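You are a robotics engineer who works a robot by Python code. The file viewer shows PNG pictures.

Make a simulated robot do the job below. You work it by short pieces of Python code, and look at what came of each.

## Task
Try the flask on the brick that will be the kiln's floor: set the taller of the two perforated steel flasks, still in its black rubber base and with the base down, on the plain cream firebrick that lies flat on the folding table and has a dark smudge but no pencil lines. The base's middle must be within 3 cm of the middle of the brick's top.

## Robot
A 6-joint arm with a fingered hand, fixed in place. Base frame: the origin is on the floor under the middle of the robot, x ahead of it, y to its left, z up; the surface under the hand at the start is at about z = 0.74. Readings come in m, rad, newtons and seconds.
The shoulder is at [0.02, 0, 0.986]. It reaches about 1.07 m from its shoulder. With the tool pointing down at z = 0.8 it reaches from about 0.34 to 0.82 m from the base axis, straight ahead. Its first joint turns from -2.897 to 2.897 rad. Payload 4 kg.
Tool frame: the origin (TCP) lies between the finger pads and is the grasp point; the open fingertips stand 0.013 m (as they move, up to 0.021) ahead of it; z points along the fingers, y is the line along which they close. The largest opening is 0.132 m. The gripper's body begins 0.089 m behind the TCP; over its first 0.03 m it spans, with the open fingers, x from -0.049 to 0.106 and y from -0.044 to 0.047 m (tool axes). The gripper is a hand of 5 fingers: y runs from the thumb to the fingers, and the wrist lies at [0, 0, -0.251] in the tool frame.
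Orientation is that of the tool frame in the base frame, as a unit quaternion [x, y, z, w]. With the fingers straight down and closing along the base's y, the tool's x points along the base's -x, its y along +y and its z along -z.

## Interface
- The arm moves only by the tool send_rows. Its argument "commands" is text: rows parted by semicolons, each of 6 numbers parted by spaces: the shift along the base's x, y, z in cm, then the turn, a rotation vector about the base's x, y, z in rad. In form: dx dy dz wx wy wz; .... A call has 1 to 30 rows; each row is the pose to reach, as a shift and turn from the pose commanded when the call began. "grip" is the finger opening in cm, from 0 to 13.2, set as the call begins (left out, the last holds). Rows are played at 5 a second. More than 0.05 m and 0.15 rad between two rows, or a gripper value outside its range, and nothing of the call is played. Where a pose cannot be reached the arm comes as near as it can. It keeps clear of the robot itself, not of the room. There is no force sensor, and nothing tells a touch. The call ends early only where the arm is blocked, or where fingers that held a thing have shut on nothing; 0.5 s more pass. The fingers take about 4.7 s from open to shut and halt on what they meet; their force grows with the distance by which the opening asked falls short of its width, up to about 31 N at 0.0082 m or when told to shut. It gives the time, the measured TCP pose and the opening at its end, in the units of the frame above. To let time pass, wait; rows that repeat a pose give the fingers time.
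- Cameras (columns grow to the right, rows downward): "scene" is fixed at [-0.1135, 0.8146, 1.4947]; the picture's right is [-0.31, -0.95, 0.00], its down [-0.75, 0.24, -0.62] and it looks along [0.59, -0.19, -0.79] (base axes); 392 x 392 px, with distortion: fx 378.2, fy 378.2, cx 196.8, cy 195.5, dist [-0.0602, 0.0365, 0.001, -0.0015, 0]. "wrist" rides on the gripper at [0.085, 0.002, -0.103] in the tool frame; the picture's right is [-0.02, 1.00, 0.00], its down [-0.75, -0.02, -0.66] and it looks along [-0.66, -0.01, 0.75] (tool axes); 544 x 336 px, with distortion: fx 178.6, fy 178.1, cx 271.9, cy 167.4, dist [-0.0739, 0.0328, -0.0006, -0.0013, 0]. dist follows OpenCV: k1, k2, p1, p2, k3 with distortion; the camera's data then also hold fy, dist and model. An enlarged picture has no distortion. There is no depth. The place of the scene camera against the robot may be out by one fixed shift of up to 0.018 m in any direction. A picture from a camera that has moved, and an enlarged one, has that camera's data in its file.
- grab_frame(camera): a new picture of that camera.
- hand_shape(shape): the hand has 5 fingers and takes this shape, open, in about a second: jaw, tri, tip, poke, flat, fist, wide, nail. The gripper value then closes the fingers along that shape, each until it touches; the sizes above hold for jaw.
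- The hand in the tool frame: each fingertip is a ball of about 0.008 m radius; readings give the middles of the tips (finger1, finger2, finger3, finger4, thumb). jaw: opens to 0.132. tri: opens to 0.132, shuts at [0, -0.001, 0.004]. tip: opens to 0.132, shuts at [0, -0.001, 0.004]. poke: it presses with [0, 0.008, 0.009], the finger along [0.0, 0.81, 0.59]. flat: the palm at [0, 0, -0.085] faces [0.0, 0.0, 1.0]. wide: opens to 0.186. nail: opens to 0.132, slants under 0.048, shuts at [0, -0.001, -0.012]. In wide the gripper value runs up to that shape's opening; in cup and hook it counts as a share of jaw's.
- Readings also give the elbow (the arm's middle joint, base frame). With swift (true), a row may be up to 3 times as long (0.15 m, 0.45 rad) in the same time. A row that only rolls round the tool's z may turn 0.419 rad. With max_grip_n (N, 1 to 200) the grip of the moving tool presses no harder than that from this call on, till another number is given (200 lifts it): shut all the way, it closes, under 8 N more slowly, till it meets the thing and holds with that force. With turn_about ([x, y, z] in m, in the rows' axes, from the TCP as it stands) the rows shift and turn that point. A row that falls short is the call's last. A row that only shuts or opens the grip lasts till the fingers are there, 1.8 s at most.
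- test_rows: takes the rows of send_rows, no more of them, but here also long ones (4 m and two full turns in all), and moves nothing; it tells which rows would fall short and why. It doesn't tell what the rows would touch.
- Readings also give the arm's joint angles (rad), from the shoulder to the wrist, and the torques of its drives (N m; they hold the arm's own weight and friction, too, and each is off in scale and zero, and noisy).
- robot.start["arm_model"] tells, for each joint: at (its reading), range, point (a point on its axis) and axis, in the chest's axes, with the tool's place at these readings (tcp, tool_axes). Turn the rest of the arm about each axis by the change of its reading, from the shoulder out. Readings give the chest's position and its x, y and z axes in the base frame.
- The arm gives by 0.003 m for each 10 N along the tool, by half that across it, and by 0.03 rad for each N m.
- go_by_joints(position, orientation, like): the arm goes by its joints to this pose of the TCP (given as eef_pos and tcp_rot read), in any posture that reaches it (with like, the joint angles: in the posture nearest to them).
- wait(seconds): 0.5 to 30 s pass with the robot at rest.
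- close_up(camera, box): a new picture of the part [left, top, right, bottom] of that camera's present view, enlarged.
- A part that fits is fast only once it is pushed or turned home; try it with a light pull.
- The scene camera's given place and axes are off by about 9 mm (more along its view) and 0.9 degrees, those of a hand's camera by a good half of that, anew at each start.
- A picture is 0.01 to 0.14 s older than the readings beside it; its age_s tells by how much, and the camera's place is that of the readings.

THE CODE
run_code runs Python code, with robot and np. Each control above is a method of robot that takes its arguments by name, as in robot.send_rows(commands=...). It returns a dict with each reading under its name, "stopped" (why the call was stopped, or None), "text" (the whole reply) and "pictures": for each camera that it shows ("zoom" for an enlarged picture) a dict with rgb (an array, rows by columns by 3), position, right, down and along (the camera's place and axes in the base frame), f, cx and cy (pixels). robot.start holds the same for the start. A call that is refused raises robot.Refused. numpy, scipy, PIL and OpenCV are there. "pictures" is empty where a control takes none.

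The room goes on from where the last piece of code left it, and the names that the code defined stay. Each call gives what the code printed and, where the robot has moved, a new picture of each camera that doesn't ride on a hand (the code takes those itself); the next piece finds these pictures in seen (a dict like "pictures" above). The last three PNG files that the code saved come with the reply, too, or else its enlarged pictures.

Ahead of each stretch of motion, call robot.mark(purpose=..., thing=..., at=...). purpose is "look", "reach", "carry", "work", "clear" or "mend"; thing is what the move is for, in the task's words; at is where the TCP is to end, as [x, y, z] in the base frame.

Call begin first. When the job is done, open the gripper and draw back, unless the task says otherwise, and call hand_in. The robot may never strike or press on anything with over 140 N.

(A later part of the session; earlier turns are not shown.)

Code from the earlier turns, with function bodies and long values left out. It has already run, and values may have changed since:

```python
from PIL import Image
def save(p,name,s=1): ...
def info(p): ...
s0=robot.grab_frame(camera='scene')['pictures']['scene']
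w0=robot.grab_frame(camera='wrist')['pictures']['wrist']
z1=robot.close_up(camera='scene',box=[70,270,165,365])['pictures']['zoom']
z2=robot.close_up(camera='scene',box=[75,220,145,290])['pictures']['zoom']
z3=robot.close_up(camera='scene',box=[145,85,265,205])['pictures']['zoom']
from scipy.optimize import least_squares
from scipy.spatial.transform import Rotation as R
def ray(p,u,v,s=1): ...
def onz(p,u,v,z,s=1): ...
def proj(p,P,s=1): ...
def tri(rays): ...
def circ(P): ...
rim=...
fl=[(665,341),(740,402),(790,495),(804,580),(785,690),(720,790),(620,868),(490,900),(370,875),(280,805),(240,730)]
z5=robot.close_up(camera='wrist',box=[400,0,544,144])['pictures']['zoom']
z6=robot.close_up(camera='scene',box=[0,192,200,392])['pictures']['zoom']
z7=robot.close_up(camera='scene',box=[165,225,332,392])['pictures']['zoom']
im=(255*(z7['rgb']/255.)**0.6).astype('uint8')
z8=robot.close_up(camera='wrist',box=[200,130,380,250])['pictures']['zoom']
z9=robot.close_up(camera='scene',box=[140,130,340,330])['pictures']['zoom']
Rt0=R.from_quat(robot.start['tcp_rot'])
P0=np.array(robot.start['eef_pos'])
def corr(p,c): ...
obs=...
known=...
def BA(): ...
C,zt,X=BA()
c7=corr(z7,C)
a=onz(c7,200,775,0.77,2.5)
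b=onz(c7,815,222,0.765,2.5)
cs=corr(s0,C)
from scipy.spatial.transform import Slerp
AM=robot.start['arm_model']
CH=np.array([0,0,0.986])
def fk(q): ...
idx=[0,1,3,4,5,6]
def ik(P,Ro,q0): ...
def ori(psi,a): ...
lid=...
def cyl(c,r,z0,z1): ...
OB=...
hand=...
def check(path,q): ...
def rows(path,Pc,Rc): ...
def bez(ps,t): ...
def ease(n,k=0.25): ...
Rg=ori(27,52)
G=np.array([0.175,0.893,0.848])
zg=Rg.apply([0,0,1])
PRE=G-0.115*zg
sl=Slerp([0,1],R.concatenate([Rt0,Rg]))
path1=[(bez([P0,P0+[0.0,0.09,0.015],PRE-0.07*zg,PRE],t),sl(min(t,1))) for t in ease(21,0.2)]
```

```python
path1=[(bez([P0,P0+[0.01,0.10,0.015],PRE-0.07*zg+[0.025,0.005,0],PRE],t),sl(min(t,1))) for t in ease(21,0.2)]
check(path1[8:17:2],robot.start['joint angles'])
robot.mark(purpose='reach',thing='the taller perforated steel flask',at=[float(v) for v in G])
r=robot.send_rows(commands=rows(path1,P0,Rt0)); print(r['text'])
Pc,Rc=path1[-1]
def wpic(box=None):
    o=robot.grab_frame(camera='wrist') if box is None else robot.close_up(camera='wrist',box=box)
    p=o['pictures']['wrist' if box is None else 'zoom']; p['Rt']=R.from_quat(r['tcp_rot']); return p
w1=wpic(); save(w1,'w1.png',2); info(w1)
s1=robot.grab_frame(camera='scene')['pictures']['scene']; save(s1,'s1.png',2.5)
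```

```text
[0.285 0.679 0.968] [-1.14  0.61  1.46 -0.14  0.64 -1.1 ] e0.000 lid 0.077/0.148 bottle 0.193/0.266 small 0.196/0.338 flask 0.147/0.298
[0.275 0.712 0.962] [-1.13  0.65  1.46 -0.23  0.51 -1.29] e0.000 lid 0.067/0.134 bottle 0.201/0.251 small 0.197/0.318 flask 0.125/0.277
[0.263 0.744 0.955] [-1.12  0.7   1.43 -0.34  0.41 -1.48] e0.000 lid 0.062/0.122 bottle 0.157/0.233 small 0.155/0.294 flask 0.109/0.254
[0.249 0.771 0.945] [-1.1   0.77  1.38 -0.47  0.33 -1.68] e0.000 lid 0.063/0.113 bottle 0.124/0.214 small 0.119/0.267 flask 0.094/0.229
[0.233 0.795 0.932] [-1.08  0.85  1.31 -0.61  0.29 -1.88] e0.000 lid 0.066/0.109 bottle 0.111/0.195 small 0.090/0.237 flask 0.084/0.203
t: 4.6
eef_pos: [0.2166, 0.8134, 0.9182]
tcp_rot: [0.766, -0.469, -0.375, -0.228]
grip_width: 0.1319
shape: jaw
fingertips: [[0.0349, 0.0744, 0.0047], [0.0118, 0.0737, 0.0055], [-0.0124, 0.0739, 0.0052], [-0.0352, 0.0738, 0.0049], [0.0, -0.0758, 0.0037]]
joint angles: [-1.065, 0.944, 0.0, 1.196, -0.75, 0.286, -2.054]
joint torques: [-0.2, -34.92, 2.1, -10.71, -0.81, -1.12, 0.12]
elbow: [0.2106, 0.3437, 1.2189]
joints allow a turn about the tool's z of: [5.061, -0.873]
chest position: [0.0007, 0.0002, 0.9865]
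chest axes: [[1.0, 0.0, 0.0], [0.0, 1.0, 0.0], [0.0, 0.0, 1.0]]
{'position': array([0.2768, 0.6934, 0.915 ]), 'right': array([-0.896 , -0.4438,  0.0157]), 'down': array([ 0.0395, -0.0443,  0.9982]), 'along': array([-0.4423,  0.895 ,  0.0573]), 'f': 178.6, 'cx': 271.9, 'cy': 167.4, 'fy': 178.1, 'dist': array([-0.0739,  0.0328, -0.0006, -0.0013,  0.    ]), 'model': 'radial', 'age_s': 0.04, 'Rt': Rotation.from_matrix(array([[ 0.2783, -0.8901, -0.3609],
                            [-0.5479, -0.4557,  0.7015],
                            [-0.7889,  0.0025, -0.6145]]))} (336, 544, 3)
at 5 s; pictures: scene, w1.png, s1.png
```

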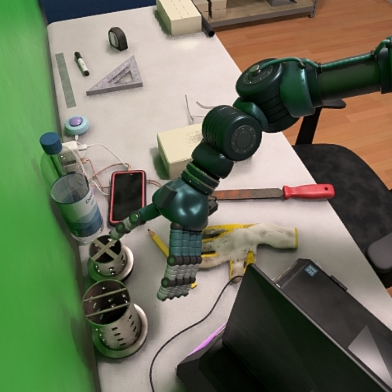

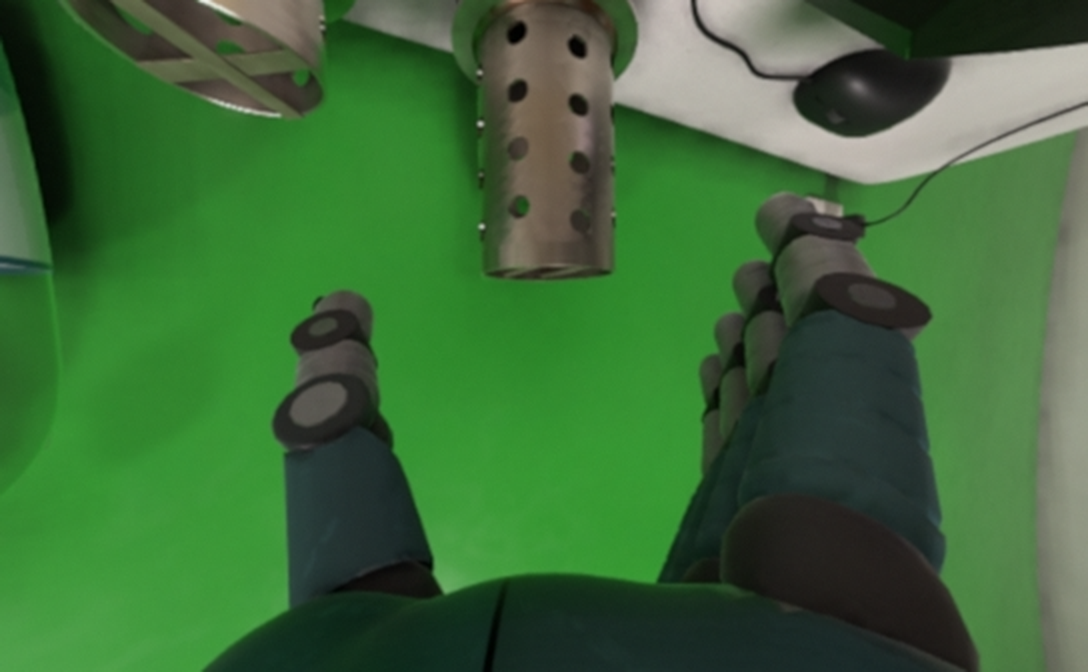

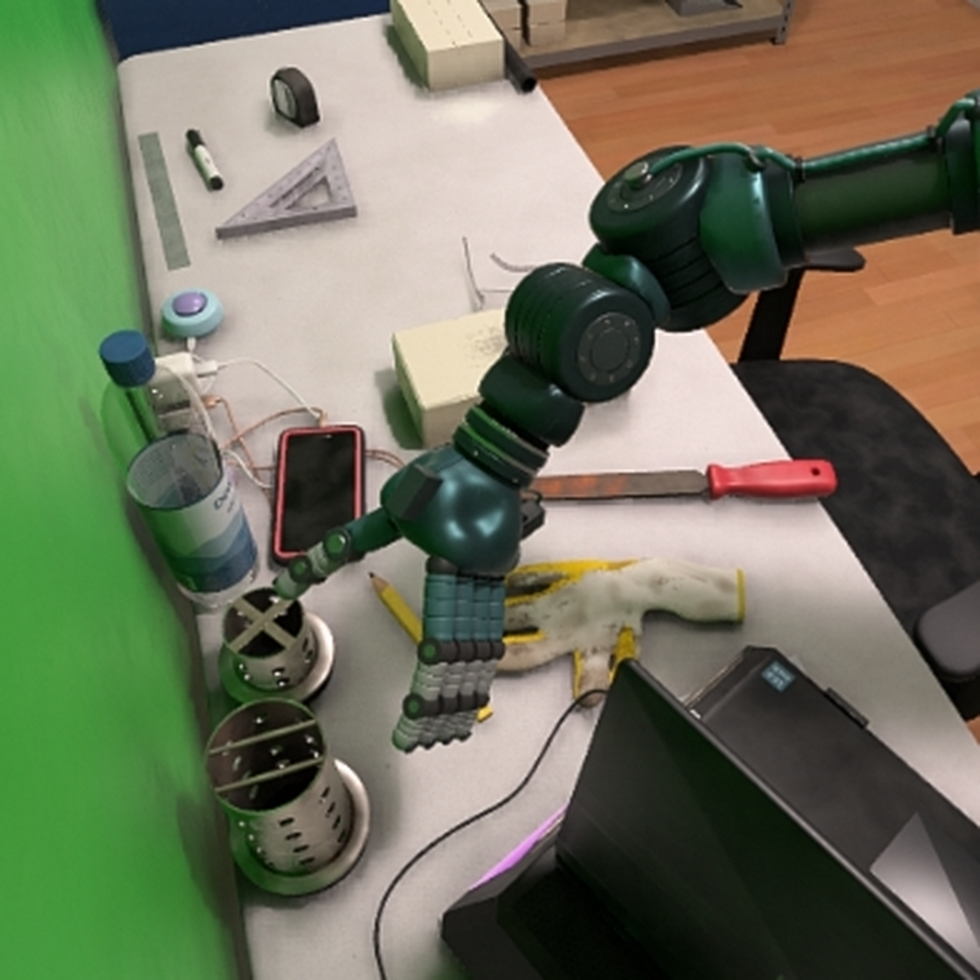

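```python
from PIL import ImageDraw
def overlay(p,name,s,curves,pts=()):
    im=Image.fromarray(p['rgb'].astype('uint8')); im=im.resize((int(im.width*s),int(im.height*s)),Image.LANCZOS); d=ImageDraw.Draw(im); q=corr(p,C)
    for cv in curves: d.line([tuple(v) for v in proj(q,cv,s)],fill=(255,0,0),width=1)
    for P in pts:
        u,v=proj(q,P,s)[0]; d.ellipse([u-3,v-3,u+3,v+3],outline=(255,0,255))
    im.save(name)
def ring(c,rad,z): return np.array([[c[0]+rad*np.cos(t),c[1]+rad*np.sin(t),z] for t in np.linspace(0,2*np.pi,60)])
z10=wpic([200,0,350,150]); 
F=(0.175,0.893)
cur=[ring(F,0.04,0.893),ring(F,0.0545,0.76),ring(F,0.04,0.83)]
overlay(z10,'z10.png',2,cur)
z11=robot.close_up(camera='scene',box=[70,190,240,360])['pictures']['zoom']
tips=np.array(r['eef_pos'])+R.from_quat(r['tcp_rot']).apply(r['fingertips'])
overlay(z11,'z11.png',2.5,cur,tips)
```

```text
at 5 s; pictures: z10.png, z11.png
```

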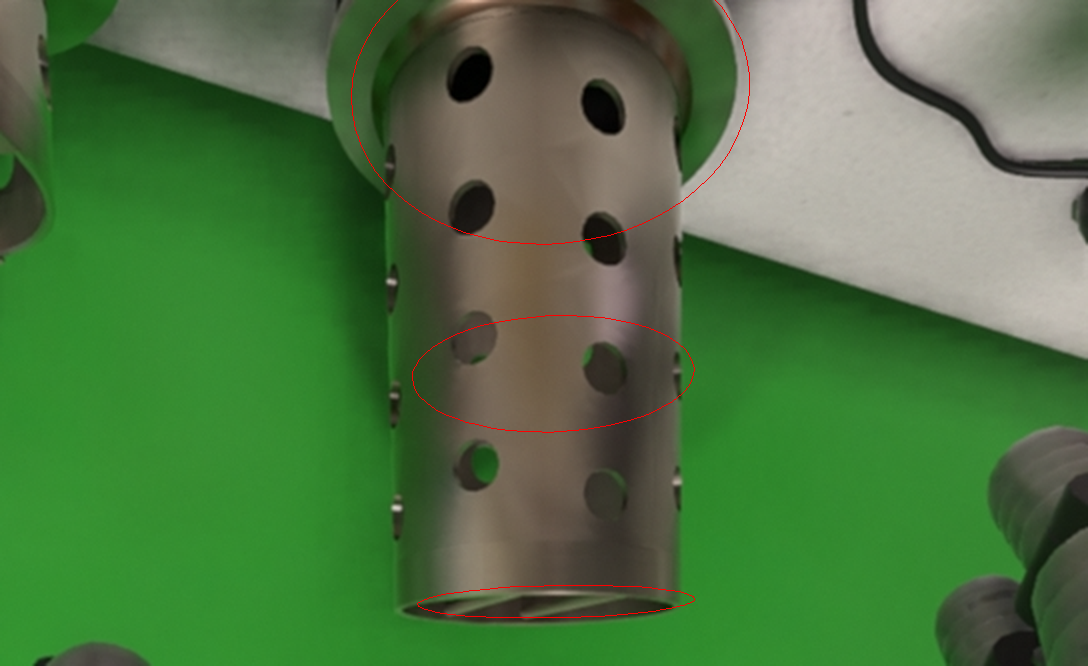

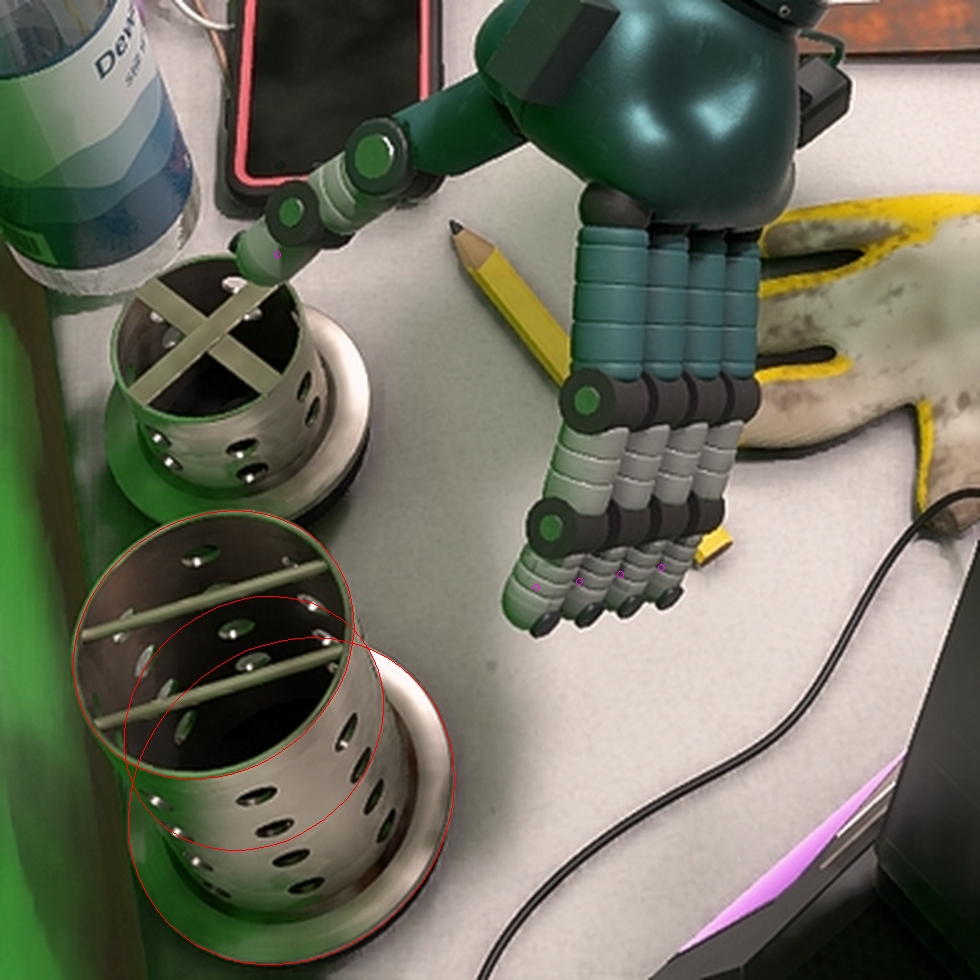

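```python
rc=proj(corr(z1,C),[0.1753,0.8934,0.893],2.5)[0]
obs['rimc']=([(z1,rc[0],rc[1],2.5),(z10,538,608,2)],None)
obs['X'][0].append((w1,218,65,2))
known+= [(tips[4],z11,266,257,2.5,6),(tips[3],z11,530,603,2.5,6),(tips[4],w1,345,316,2,4),(tips[0],w1,786,223,2,4)]
C,zt,X=BA()
for n in ['rimc','X','bFL','bNL','bFR','smudge','foot']: print(n,X[n])
print('rim',circ([onz(corr(z1,C),u,v,X['rimc'][2],2.5) for u,v in rim]))
for z in [0.755,0.76,0.765]: print('fl',z,circ([onz(corr(z1,C),u,v,z,2.5) for u,v in fl]))
F=X['rimc'][:2]; ztop=X['rimc'][2]
overlay(w1,'w1o.png',2,[ring(F,0.04,ztop),ring(F,0.0545,0.76)],tips)
print(proj(w1,tips,2),proj(corr(w1,C),tips,2))
```

```text
cost 15.528450575065392 c [ 0.0208  0.0019 -0.0187  0.0126  0.0024  0.0021 -0.0054  0.0001  0.0058
  0.0071 -0.0098  0.0052  0.7399] maxres 2.3145127073465215
rimc [0.1785 0.8889 0.8934]
X [0.3239 0.8816 0.818 ]
bFL [0.6274 0.6981 0.8061]
bNL [0.5201 0.6957 0.8026]
bFR [0.637  0.4724 0.8006]
smudge [0.578  0.585  0.8041]
foot [0.5196 0.6966 0.7426]
rim (array([0.1785, 0.8889]), np.float64(0.03911836590128785), np.float64(0.00036606137570478406))
fl 0.755 (array([0.1816, 0.8904]), np.float64(0.053942324604835945), np.float64(0.00040031090621694927))
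fl 0.76 (array([0.1797, 0.8899]), np.float64(0.05356824021438981), np.float64(0.0003975347918681913))
fl 0.765 (array([0.1778, 0.8894]), np.float64(0.05319415582393944), np.float64(0.0003947586775194502))
[[770.7721 229.6204]
 [744.0681 287.0815]
 [724.8478 336.3915]
 [709.1853 374.2588]
 [353.4158 320.0588]] [[791.1923 216.9677]
 [760.1173 279.6826]
 [738.0644 332.4377]
 [720.4038 372.371 ]
 [345.3274 314.9509]]
at 5 s; pictures: w1o.png
```

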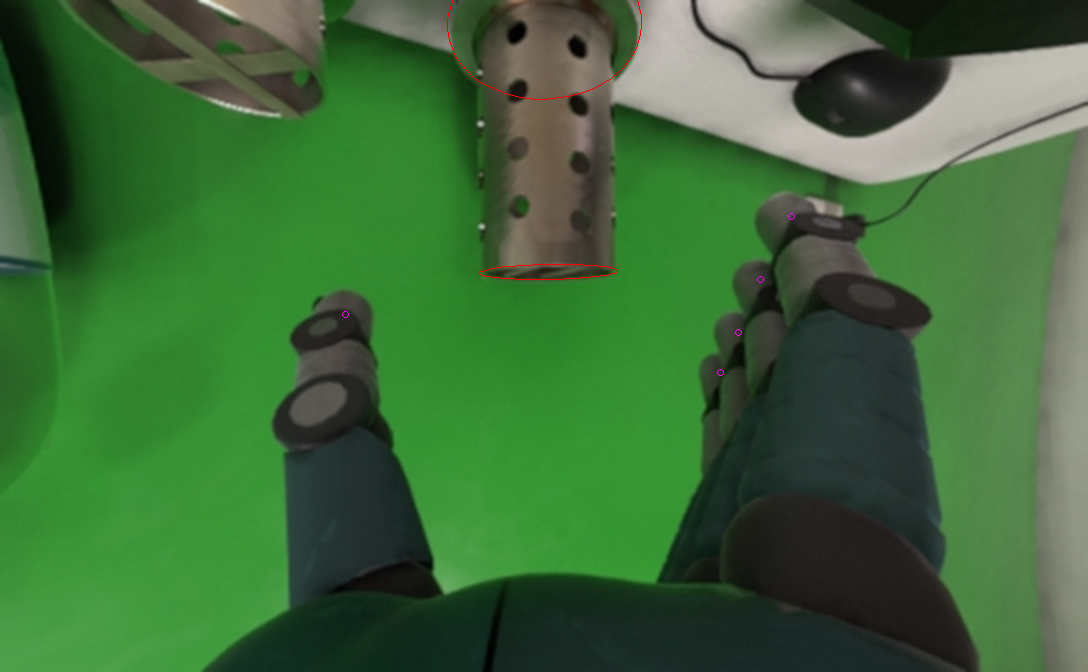

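```python
h=np.array([-np.sin(np.radians(27)),np.cos(np.radians(27)),0])
G=np.array([0.178,0.890,0.848])-0.005*h
path2=[(Pc+(G-Pc)*t,Rg) for t in ease(8,0.3)]
robot.mark(purpose='reach',thing='the taller perforated steel flask',at=[float(v) for v in G])
r=robot.send_rows(commands=rows(path2,Pc,Rc),grip=11.2); print(r['text'])
Pc,Rc=path2[-1]
tips=np.array(r['eef_pos'])+R.from_quat(r['tcp_rot']).apply(r['fingertips']); print((tips-[*F,0])@h)
w2=wpic(); overlay(w2,'w2.png',2,[ring(F,0.039,ztop),ring(F,0.0535,0.762)],tips)
z12=robot.close_up(camera='scene',box=[60,230,210,380])['pictures']['zoom']; overlay(z12,'z12.png',2.5,[ring(F,0.039,ztop)],tips)
```

```text
t: 6.5
eef_pos: [0.1819, 0.8862, 0.8475]
tcp_rot: [0.767, -0.469, -0.374, -0.227]
grip_width: 0.1125
shape: jaw
fingertips: [[0.035, 0.0637, 0.0059], [0.0124, 0.0642, 0.0045], [-0.0116, 0.064, 0.0054], [-0.0348, 0.0638, 0.0053], [-0.0003, -0.0663, 0.0033]]
joint angles: [-1.159, 1.169, 0.0, 0.894, -0.696, 0.311, -1.963]
joint torques: [-0.56, -38.74, 2.37, -9.84, -0.4, -1.35, 0.02]
elbow: [0.1948, 0.3969, 1.1285]
joints allow a turn about the tool's z of: [4.887, -1.047]
chest position: [0.0007, 0.0002, 0.9865]
chest axes: [[1.0, 0.0, 0.0], [0.0, 1.0, 0.0], [0.0, 0.0, 1.0]]
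[-0.0211 -0.0083  0.0072  0.0215 -0.001 ]
at 7 s; pictures: scene, w2.png, z12.png
```

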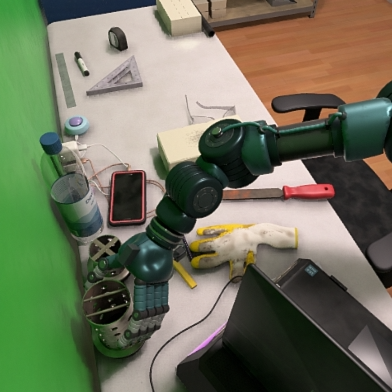

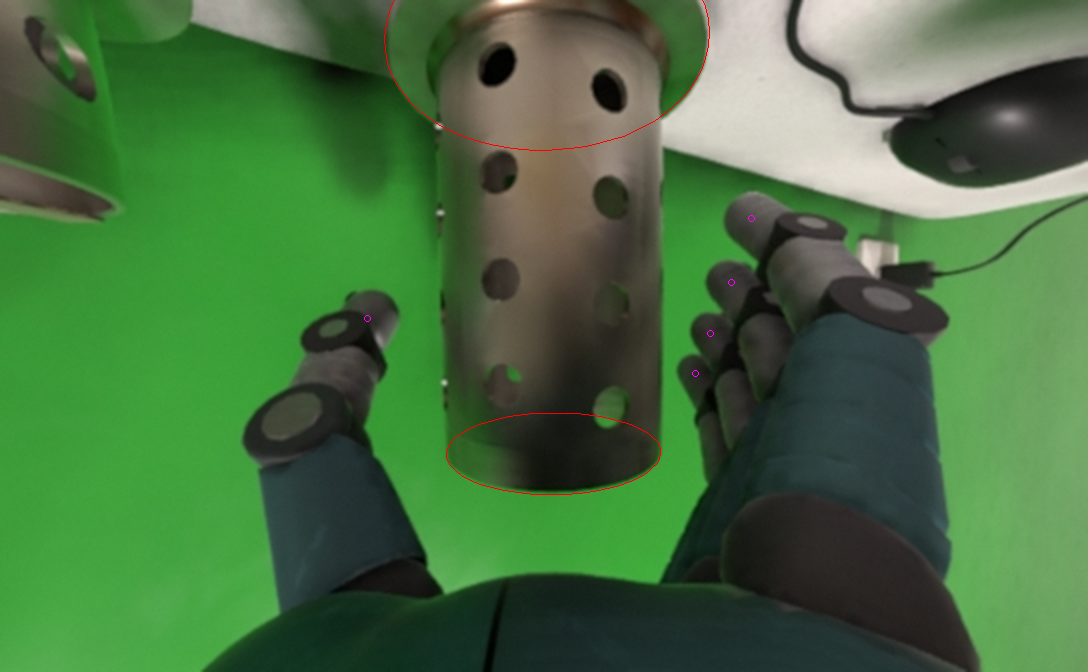

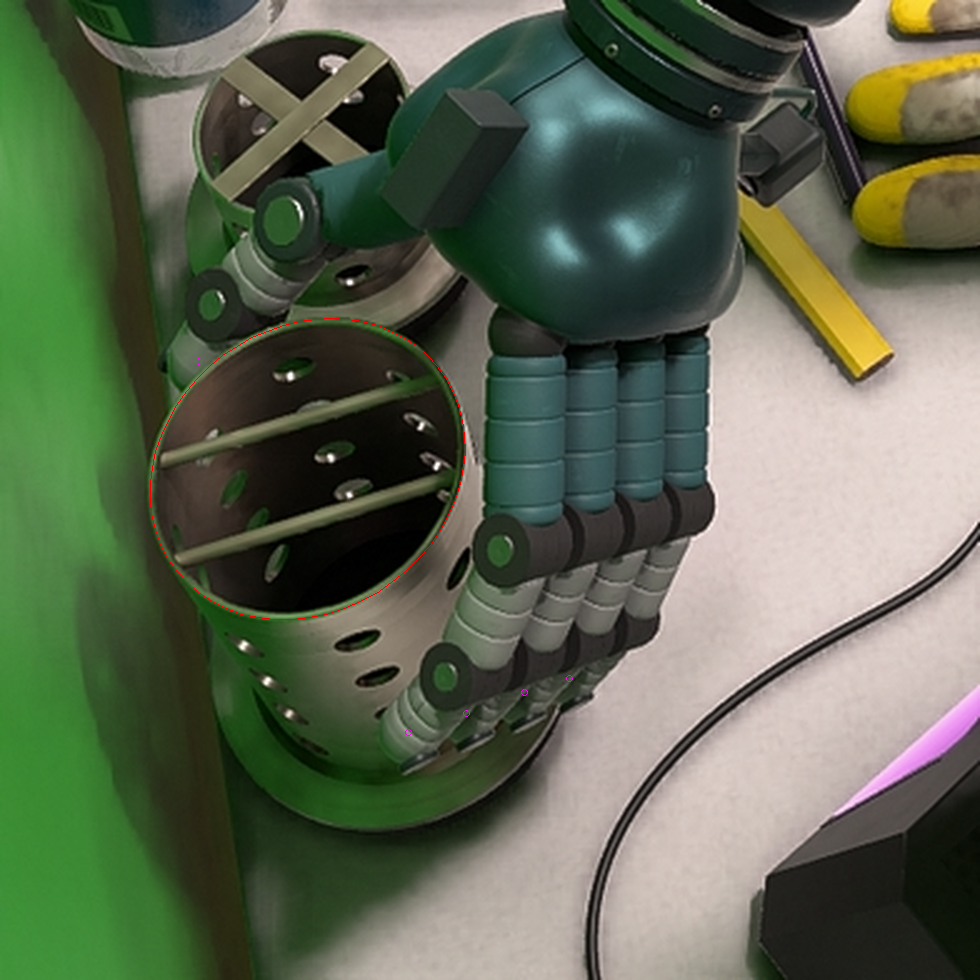

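```python
r=robot.send_rows(commands='0 0 0 0 0 0',grip=0); print(r['text'])
tips=np.array(r['eef_pos'])+R.from_quat(r['tcp_rot']).apply(r['fingertips'])
w3=wpic(); overlay(w3,'w3.png',2,[ring(F,0.039,ztop),ring(F,0.0535,0.762)],tips)
z13=robot.close_up(camera='scene',box=[60,230,210,380])['pictures']['zoom']; overlay(z13,'z13.png',2.5,[ring(F,0.039,ztop)],tips)
Pg=np.array(r['eef_pos']); Rgm=R.from_quat(r['tcp_rot'])
```

```text
t: 9.5
eef_pos: [0.1813, 0.8864, 0.8468]
tcp_rot: [0.767, -0.469, -0.375, -0.227]
grip_width: 0.0682
shape: jaw
fingertips: [[0.0347, 0.0402, 0.0049], [0.0117, 0.0462, 0.0056], [-0.0117, 0.0454, 0.005], [-0.0357, 0.04, 0.0049], [0.0004, -0.044, 0.0026]]
joint angles: [-1.159, 1.171, 0.0, 0.892, -0.698, 0.312, -1.962]
joint torques: [0.12, -38.31, 2.5, -10.23, -0.43, -1.35, 0.02]
elbow: [0.1922, 0.3977, 1.1251]
joints allow a turn about the tool's z of: [4.887, -1.047]
chest position: [0.0007, 0.0002, 0.9865]
chest axes: [[1.0, 0.0, 0.0], [0.0, 1.0, 0.0], [0.0, 0.0, 1.0]]
at 10 s; pictures: scene, w3.png, z13.png
```

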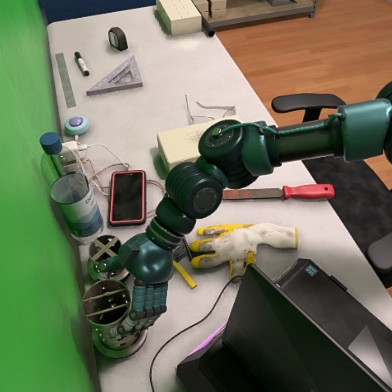

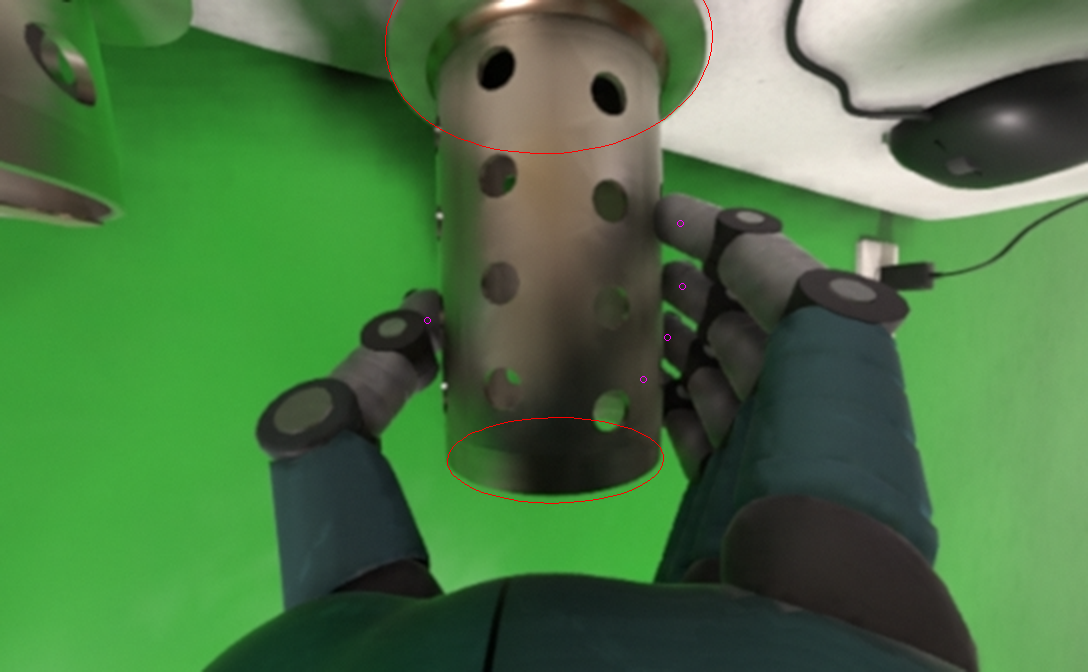

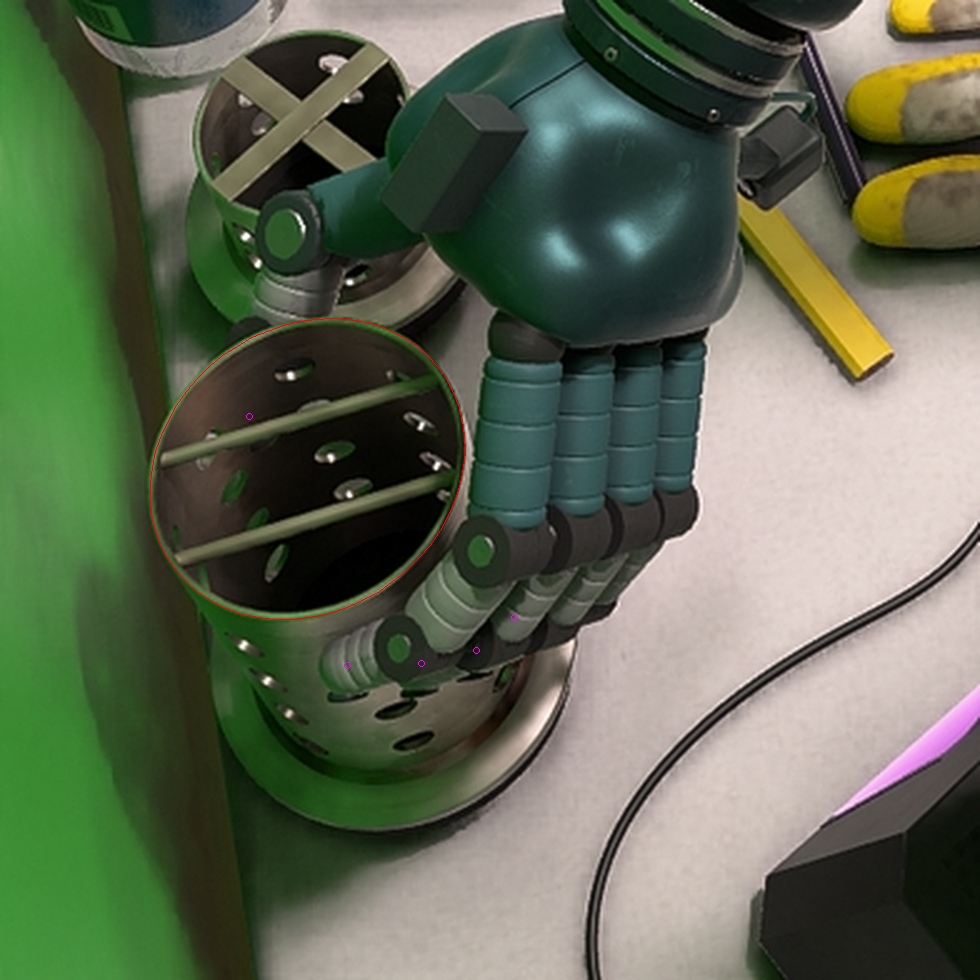

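```python
B=(X['bNL']+X['bFR'])/2; print(B)
Rp=ori(-15,52)
off=Rg.inv().apply(np.array([0.1787,0.8893,0.74])-G)   # base's middle in the tool frame
T=np.array([B[0],B[1],0.804])-Rp.apply(off); print('T',T)
robot.mark(purpose='carry',thing='the taller perforated steel flask in its rubber base',at=[float(v) for v in T])
L=G+[0.003,-0.006,0.045]
path3=[(bez([G,G+[0,0,0.025],L],t),Rg) for t in ease(5,0.4)]
r=robot.send_rows(commands=rows(path3,Pc,Rc)); print(r['text'])
Pc,Rc=path3[-1]
w4=wpic(); save(w4,'w4.png',2)
z14=robot.close_up(camera='scene',box=[60,230,210,380])['pictures']['zoom']; save(z14,'z14.png',2.5)
```

```text
[0.5786 0.5841 0.8016]
T [0.5772 0.5802 0.912 ]
t: 10.9
eef_pos: [0.1837, 0.8794, 0.892]
tcp_rot: [0.767, -0.47, -0.373, -0.228]
grip_width: 0.0681
shape: jaw
fingertips: [[0.0347, 0.0401, 0.0051], [0.0119, 0.0445, 0.0041], [-0.0117, 0.0454, 0.005], [-0.0349, 0.0401, 0.0054], [0.0004, -0.044, 0.0026]]
joint angles: [-1.15, 1.105, 0.0, 0.906, -0.714, 0.354, -1.93]
joint torques: [-0.6, -43.07, 2.56, -14.21, -1.13, -2.73, 0.04]
elbow: [0.1947, 0.3879, 1.1544]
joints allow a turn about the tool's z of: [4.887, -1.047]
chest position: [0.0007, 0.0003, 0.9865]
chest axes: [[1.0, 0.0, 0.0], [0.0, 1.0, -0.0001], [0.0, 0.0001, 1.0]]
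at 11 s; pictures: scene, w4.png, z14.png
```

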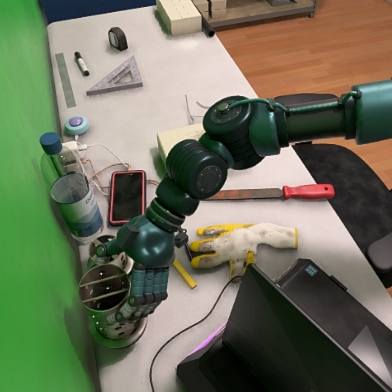

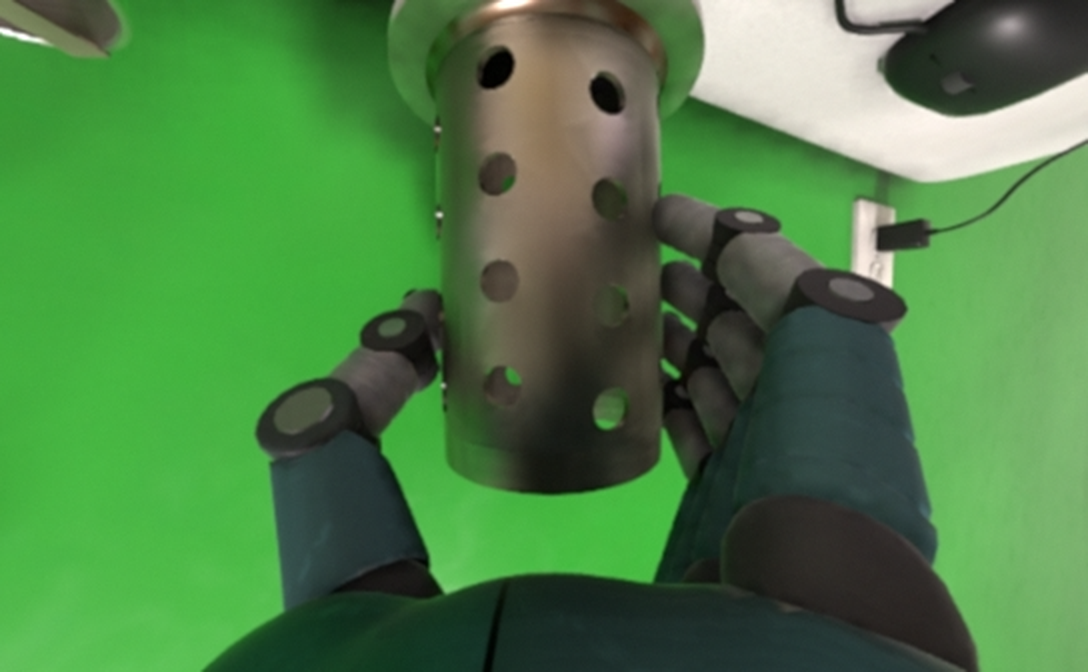

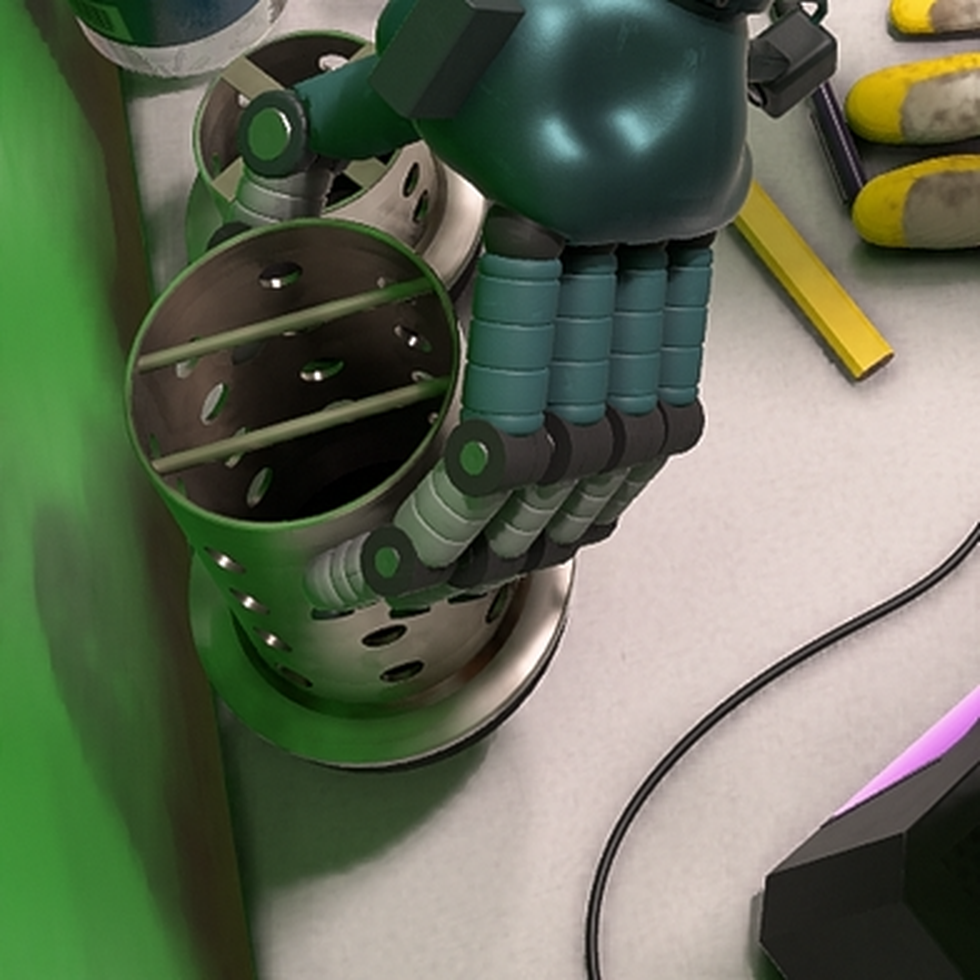

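```python
OB.pop('flask',None)
H=T+[0,0,0.025]
sl=Slerp([0,1],R.concatenate([Rg,Rp]))
cp=[Pc,Pc+[0.015,-0.05,0.085],np.array([0.33,0.70,0.975]),H+[-0.02,0.01,0.06],H]
ts=np.linspace(0,1,400); pp=np.array([bez(cp,t) for t in ts]); sa=np.r_[0,np.cumsum(np.linalg.norm(np.diff(pp,axis=0),axis=1))]; print(sa[-1])
path4=[(bez(cp,np.interp(s*sa[-1],sa,ts)),sl(min(s,1))) for s in ease(22,0.28)]
check(path4,r['joint angles'])
brick=np.array([[x,y,0.805] for x in np.linspace(.52,.638,10) for y in np.linspace(.468,.70,20)])
for P,Ro in path4:
    b=P+Ro.apply(off); body=np.vstack([cyl(b,0.055,b[2],b[2]+0.024),cyl(b,0.04,b[2],b[2]+0.155)])
    print(np.round(b,3),[round(float(np.linalg.norm(body[:,None]-o[None],axis=2).min()),3) for o in (OB['small'],OB['bottle'],brick)])
print(robot.test_rows(commands=rows(path4+[(T,Rp)],Pc,Rc))['text'])
```

```text
0.5325678611298169
[0.184 0.878 0.895] [-1.15  1.09  0.93 -0.71  0.35 -1.94] e0.000 lid 0.085/0.094 bottle 0.119/0.151 small 0.066/0.159
[0.185 0.874 0.902] [-1.15  1.07  0.96 -0.7   0.34 -1.94] e0.000 lid 0.082/0.092 bottle 0.119/0.154 small 0.069/0.167
[0.19  0.866 0.912] [-1.14  1.03  1.02 -0.68  0.32 -1.95] e0.000 lid 0.078/0.089 bottle 0.119/0.160 small 0.075/0.179
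[0.198 0.853 0.924] [-1.13  0.98  1.09 -0.67  0.29 -1.96] e0.000 lid 0.073/0.089 bottle 0.118/0.167 small 0.084/0.195
[0.211 0.836 0.936] [-1.11  0.93  1.17 -0.65  0.27 -1.97] e0.000 lid 0.070/0.095 bottle 0.113/0.175 small 0.096/0.213
[0.23  0.816 0.947] [-1.09  0.87  1.26 -0.64  0.24 -1.98] e0.000 lid 0.074/0.108 bottle 0.103/0.185 small 0.107/0.233
[0.253 0.793 0.956] [-1.05  0.82  1.33 -0.62  0.21 -1.99] e0.000 lid 0.086/0.128 bottle 0.094/0.198 small 0.120/0.253
[0.278 0.771 0.962] [-1.01  0.78  1.4  -0.62  0.19 -2.  ] e0.000 lid 0.099/0.152 bottle 0.094/0.212 small 0.138/0.272
[0.304 0.75  0.967] [-0.97  0.75  1.44 -0.61  0.18 -2.01] e0.000 lid 0.118/0.177 bottle 0.102/0.226 small 0.160/0.291
[0.33  0.73  0.971] [-0.93  0.73  1.48 -0.61  0.16 -2.02] e0.000 lid 0.140/0.203 bottle 0.118/0.241 small 0.186/0.309
[0.357 0.711 0.974] [-0.89  0.71  1.51 -0.6   0.15 -2.02] e0.000 lid 0.163/0.230 bottle 0.138/0.257 small 0.202/0.328
[0.385 0.692 0.975] [-0.84  0.7   1.53 -0.6   0.15 -2.02] e0.000 lid 0.188/0.257 bottle 0.163/0.272 small 0.211/0.346
[0.413 0.673 0.976] [-0.8   0.69  1.54 -0.6   0.14 -2.03] e0.000 lid 0.216/0.284 bottle 0.191/0.289 small 0.222/0.365
[0.442 0.655 0.976] [-0.76  0.69  1.54 -0.59  0.14 -2.02] e0.000 lid 0.246/0.311 bottle 0.194/0.306 small 0.235/0.383
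[0.47  0.638 0.975] [-0.72  0.69  1.54 -0.59  0.14 -2.02] e0.000 lid 0.276/0.338 bottle 0.199/0.323 small 0.250/0.401
[0.499 0.621 0.972] [-0.68  0.7   1.53 -0.58  0.14 -2.02] e0.000 lid 0.307/0.364 bottle 0.207/0.340 small 0.266/0.418
[0.525 0.607 0.967] [-0.64  0.72  1.52 -0.58  0.13 -2.01] e0.000 lid 0.335/0.388 bottle 0.217/0.355 small 0.282/0.433
[0.546 0.596 0.961] [-0.62  0.73  1.5  -0.57  0.13 -2.01] e0.000 lid 0.358/0.406 bottle 0.227/0.367 small 0.295/0.444
[0.562 0.588 0.954] [-0.6   0.75  1.49 -0.57  0.12 -2.01] e0.000 lid 0.374/0.419 bottle 0.235/0.376 small 0.303/0.450
[0.572 0.583 0.946] [-0.59  0.76  1.49 -0.56  0.11 -2.01] e0.000 lid 0.385/0.427 bottle 0.241/0.381 small 0.307/0.453
[0.576 0.581 0.939] [-0.59  0.77  1.49 -0.55  0.1  -2.01] e0.000 lid 0.389/0.430 bottle 0.243/0.383 small 0.307/0.452
[0.577 0.58  0.937] [-0.59  0.77  1.5  -0.55  0.09 -2.01] e0.000 lid 0.391/0.430 bottle 0.244/0.383 small 0.307/0.452
[0.182 0.882 0.787] [0.049, 0.161, 0.329]
[0.184 0.877 0.794] [0.047, 0.16, 0.325]
[0.188 0.869 0.804] [0.045, 0.157, 0.318]
[0.196 0.857 0.816] [0.038, 0.152, 0.305]
[0.21  0.84  0.828] [0.031, 0.144, 0.287]
[0.229 0.82  0.839] [0.028, 0.134, 0.263]
[0.252 0.797 0.848] [0.033, 0.125, 0.234]
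[0.277 0.775 0.854] [0.042, 0.118, 0.205]
[0.303 0.755 0.859] [0.055, 0.115, 0.177]
[0.33  0.734 0.863] [0.073, 0.116, 0.15]
[0.357 0.715 0.866] [0.095, 0.122, 0.124]
[0.385 0.696 0.867] [0.119, 0.131, 0.101]
[0.413 0.677 0.868] [0.145, 0.145, 0.081]
[0.442 0.659 0.868] [0.172, 0.161, 0.067]
[0.471 0.642 0.867] [0.201, 0.18, 0.062]
[0.5   0.625 0.864] [0.23, 0.201, 0.059]
[0.526 0.611 0.859] [0.255, 0.221, 0.054]
[0.548 0.6   0.853] [0.276, 0.238, 0.048]
[0.563 0.592 0.846] [0.292, 0.251, 0.041]
[0.573 0.587 0.838] [0.301, 0.259, 0.033]
[0.578 0.585 0.831] [0.305, 0.263, 0.027]
[0.579 0.584 0.829] [0.306, 0.264, 0.024]
every row is in reach
fingertips at the last pose, as now bent (base frame): [[0.535, 0.574, 0.881], [0.533, 0.589, 0.899], [0.537, 0.603, 0.918], [0.546, 0.616, 0.935], [0.621, 0.572, 0.91]]
at 11 s; pictures: scene
```

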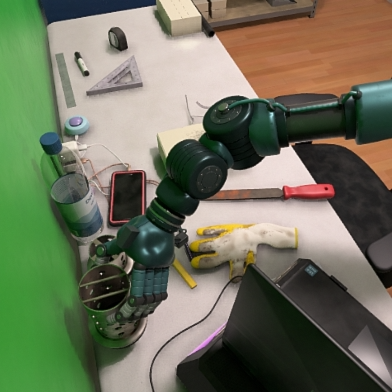

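```python
cp[1]=Pc+[0.008,-0.05,0.11]
pp=np.array([bez(cp,t) for t in ts]); sa=np.r_[0,np.cumsum(np.linalg.norm(np.diff(pp,axis=0),axis=1))]
path4=[(bez(cp,np.interp(s*sa[-1],sa,ts)),sl(min(s,1))) for s in ease(22,0.28)]
r=robot.send_rows(commands=rows(path4,Pc,Rc)); print(r['text'])
Pc,Rc=path4[-1]
b=np.array(r['eef_pos'])+R.from_quat(r['tcp_rot']).apply(Rgm.inv().apply(np.array([0.1787,0.8893,0.74])-Pg)); print('base',b)
bNR=X['bNL']+X['bFR']-X['bFL']; quad=np.array([X['bNL'],X['bFL'],X['bFR'],bNR,X['bNL']])
cur=[ring(b,0.039,b[2]+0.153),ring(b,0.0535,b[2]+0.022),quad,ring(b,0.05,0.804)]
w5=wpic(); overlay(w5,'w5.png',2,cur)
z15=robot.close_up(camera='scene',box=[135,55,275,195])['pictures']['zoom']; overlay(z15,'z15.png',2.5,cur)
```

```text
t: 15.8
eef_pos: [0.5767, 0.58, 0.9364]
tcp_rot: [-0.549, 0.712, 0.266, 0.347]
grip_width: 0.0681
shape: jaw
fingertips: [[0.0347, 0.0401, 0.0051], [0.0119, 0.0445, 0.0041], [-0.0117, 0.0454, 0.005], [-0.0349, 0.0401, 0.0054], [0.0004, -0.044, 0.0026]]
joint angles: [-0.586, 0.775, 0.0, 1.494, -0.552, 0.094, -2.014]
joint torques: [-1.36, -36.83, 2.89, -12.89, -1.44, -2.45, 0.15]
elbow: [0.3091, 0.1927, 1.2806]
joints allow a turn about the tool's z of: [4.887, -0.873]
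chest position: [0.0008, 0.0003, 0.9865]
chest axes: [[1.0, 0.0, -0.0001], [0.0, 1.0, -0.0001], [0.0001, 0.0001, 1.0]]
base [0.5772 0.5835 0.8296]
at 16 s; pictures: scene, w5.png, z15.png
```

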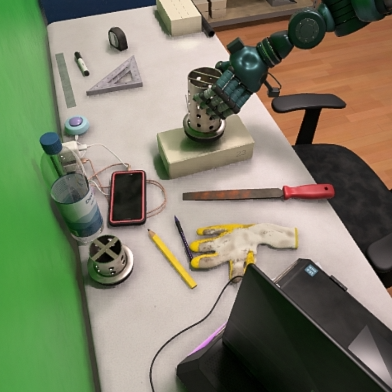

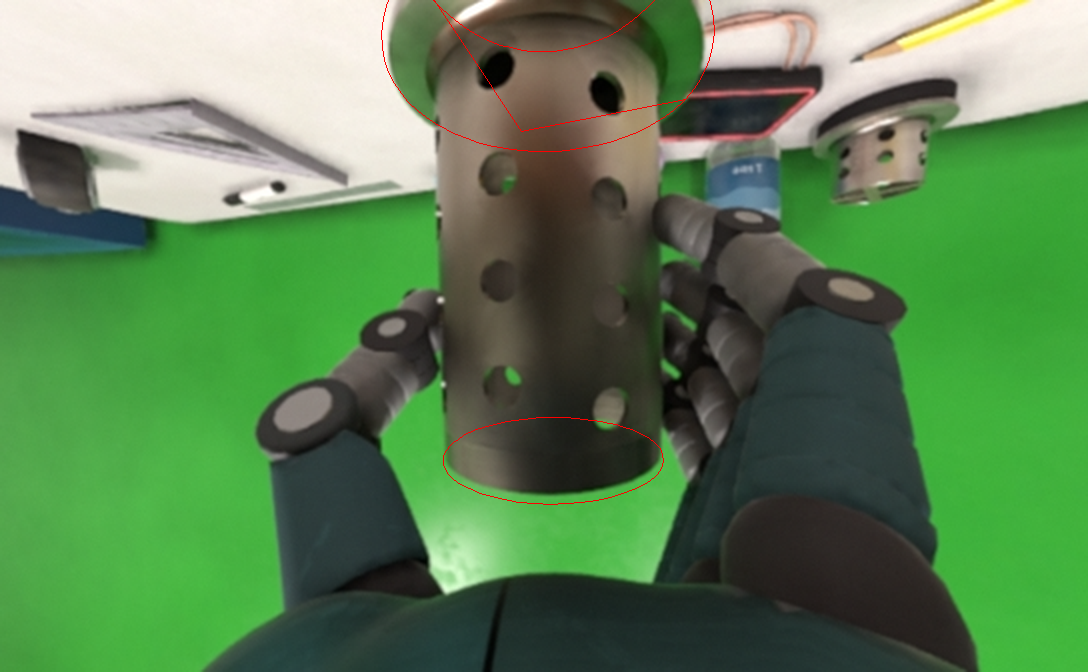

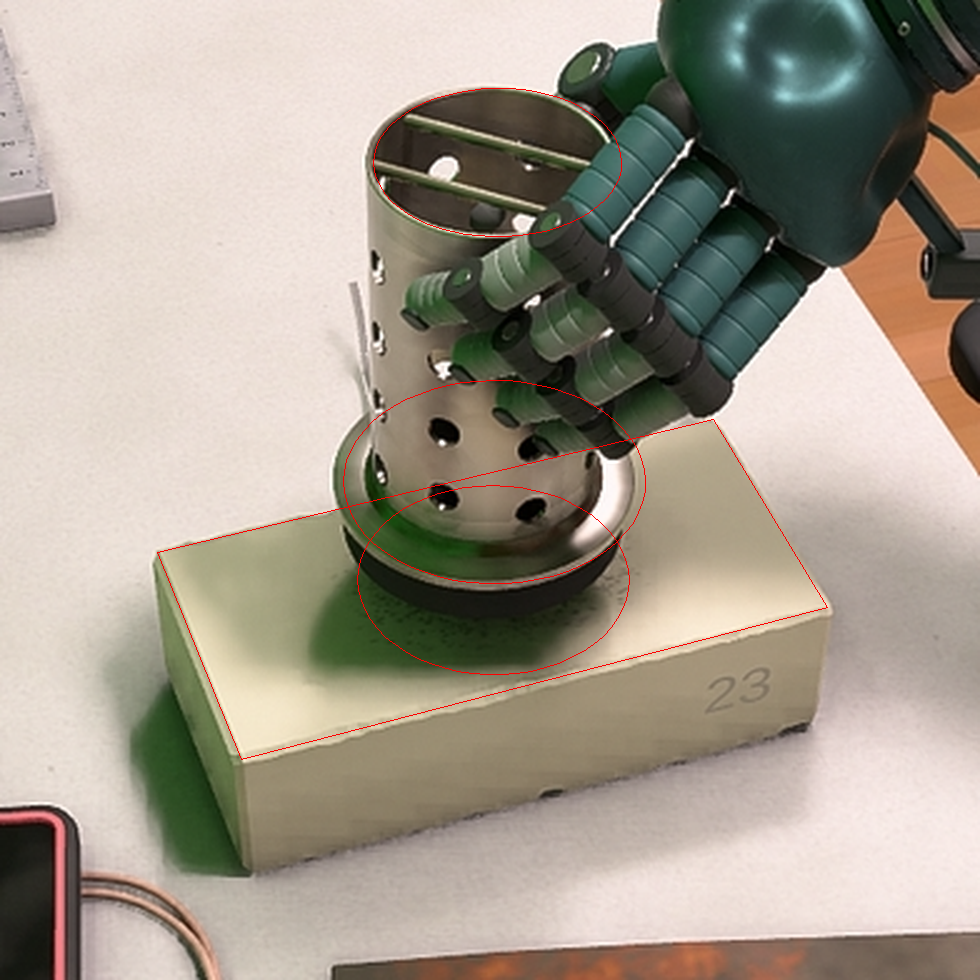

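```python
T2=np.array([T[0],T[1]-0.003,0.910])
robot.mark(purpose='carry',thing='the taller perforated steel flask in its rubber base',at=[float(v) for v in T2])
path5=[(Pc+(T2-Pc)*t,Rp) for t in (0.15,0.42,0.68,0.85,0.95,1.0)]
r=robot.send_rows(commands=rows(path5,Pc,Rc)); print(r['text'])
Pc,Rc=path5[-1]
cur=[quad,ring(B,0.05,0.803)]
w6=wpic(); save(w6,'w6.png',2)
z16=robot.close_up(camera='scene',box=[135,55,275,195])['pictures']['zoom']; overlay(z16,'z16.png',2.5,cur)
```

```text
t: 17.3
eef_pos: [0.5784, 0.5782, 0.9107]
tcp_rot: [-0.549, 0.712, 0.267, 0.347]
grip_width: 0.0681
shape: jaw
fingertips: [[0.0347, 0.0401, 0.0051], [0.0119, 0.0445, 0.0041], [-0.0117, 0.0454, 0.005], [-0.0349, 0.0401, 0.0054], [0.0004, -0.044, 0.0026]]
joint angles: [-0.581, 0.806, 0.0, 1.511, -0.553, 0.052, -2.044]
joint torques: [-0.57, -36.98, 2.79, -11.18, -1.36, -2.08, 0.05]
elbow: [0.3192, 0.1955, 1.2689]
joints allow a turn about the tool's z of: [5.061, -0.873]
chest position: [0.0008, 0.0003, 0.9865]
chest axes: [[1.0, 0.0, -0.0001], [0.0, 1.0, -0.0001], [0.0001, 0.0001, 1.0]]
at 17 s; pictures: scene, w6.png, z16.png
```

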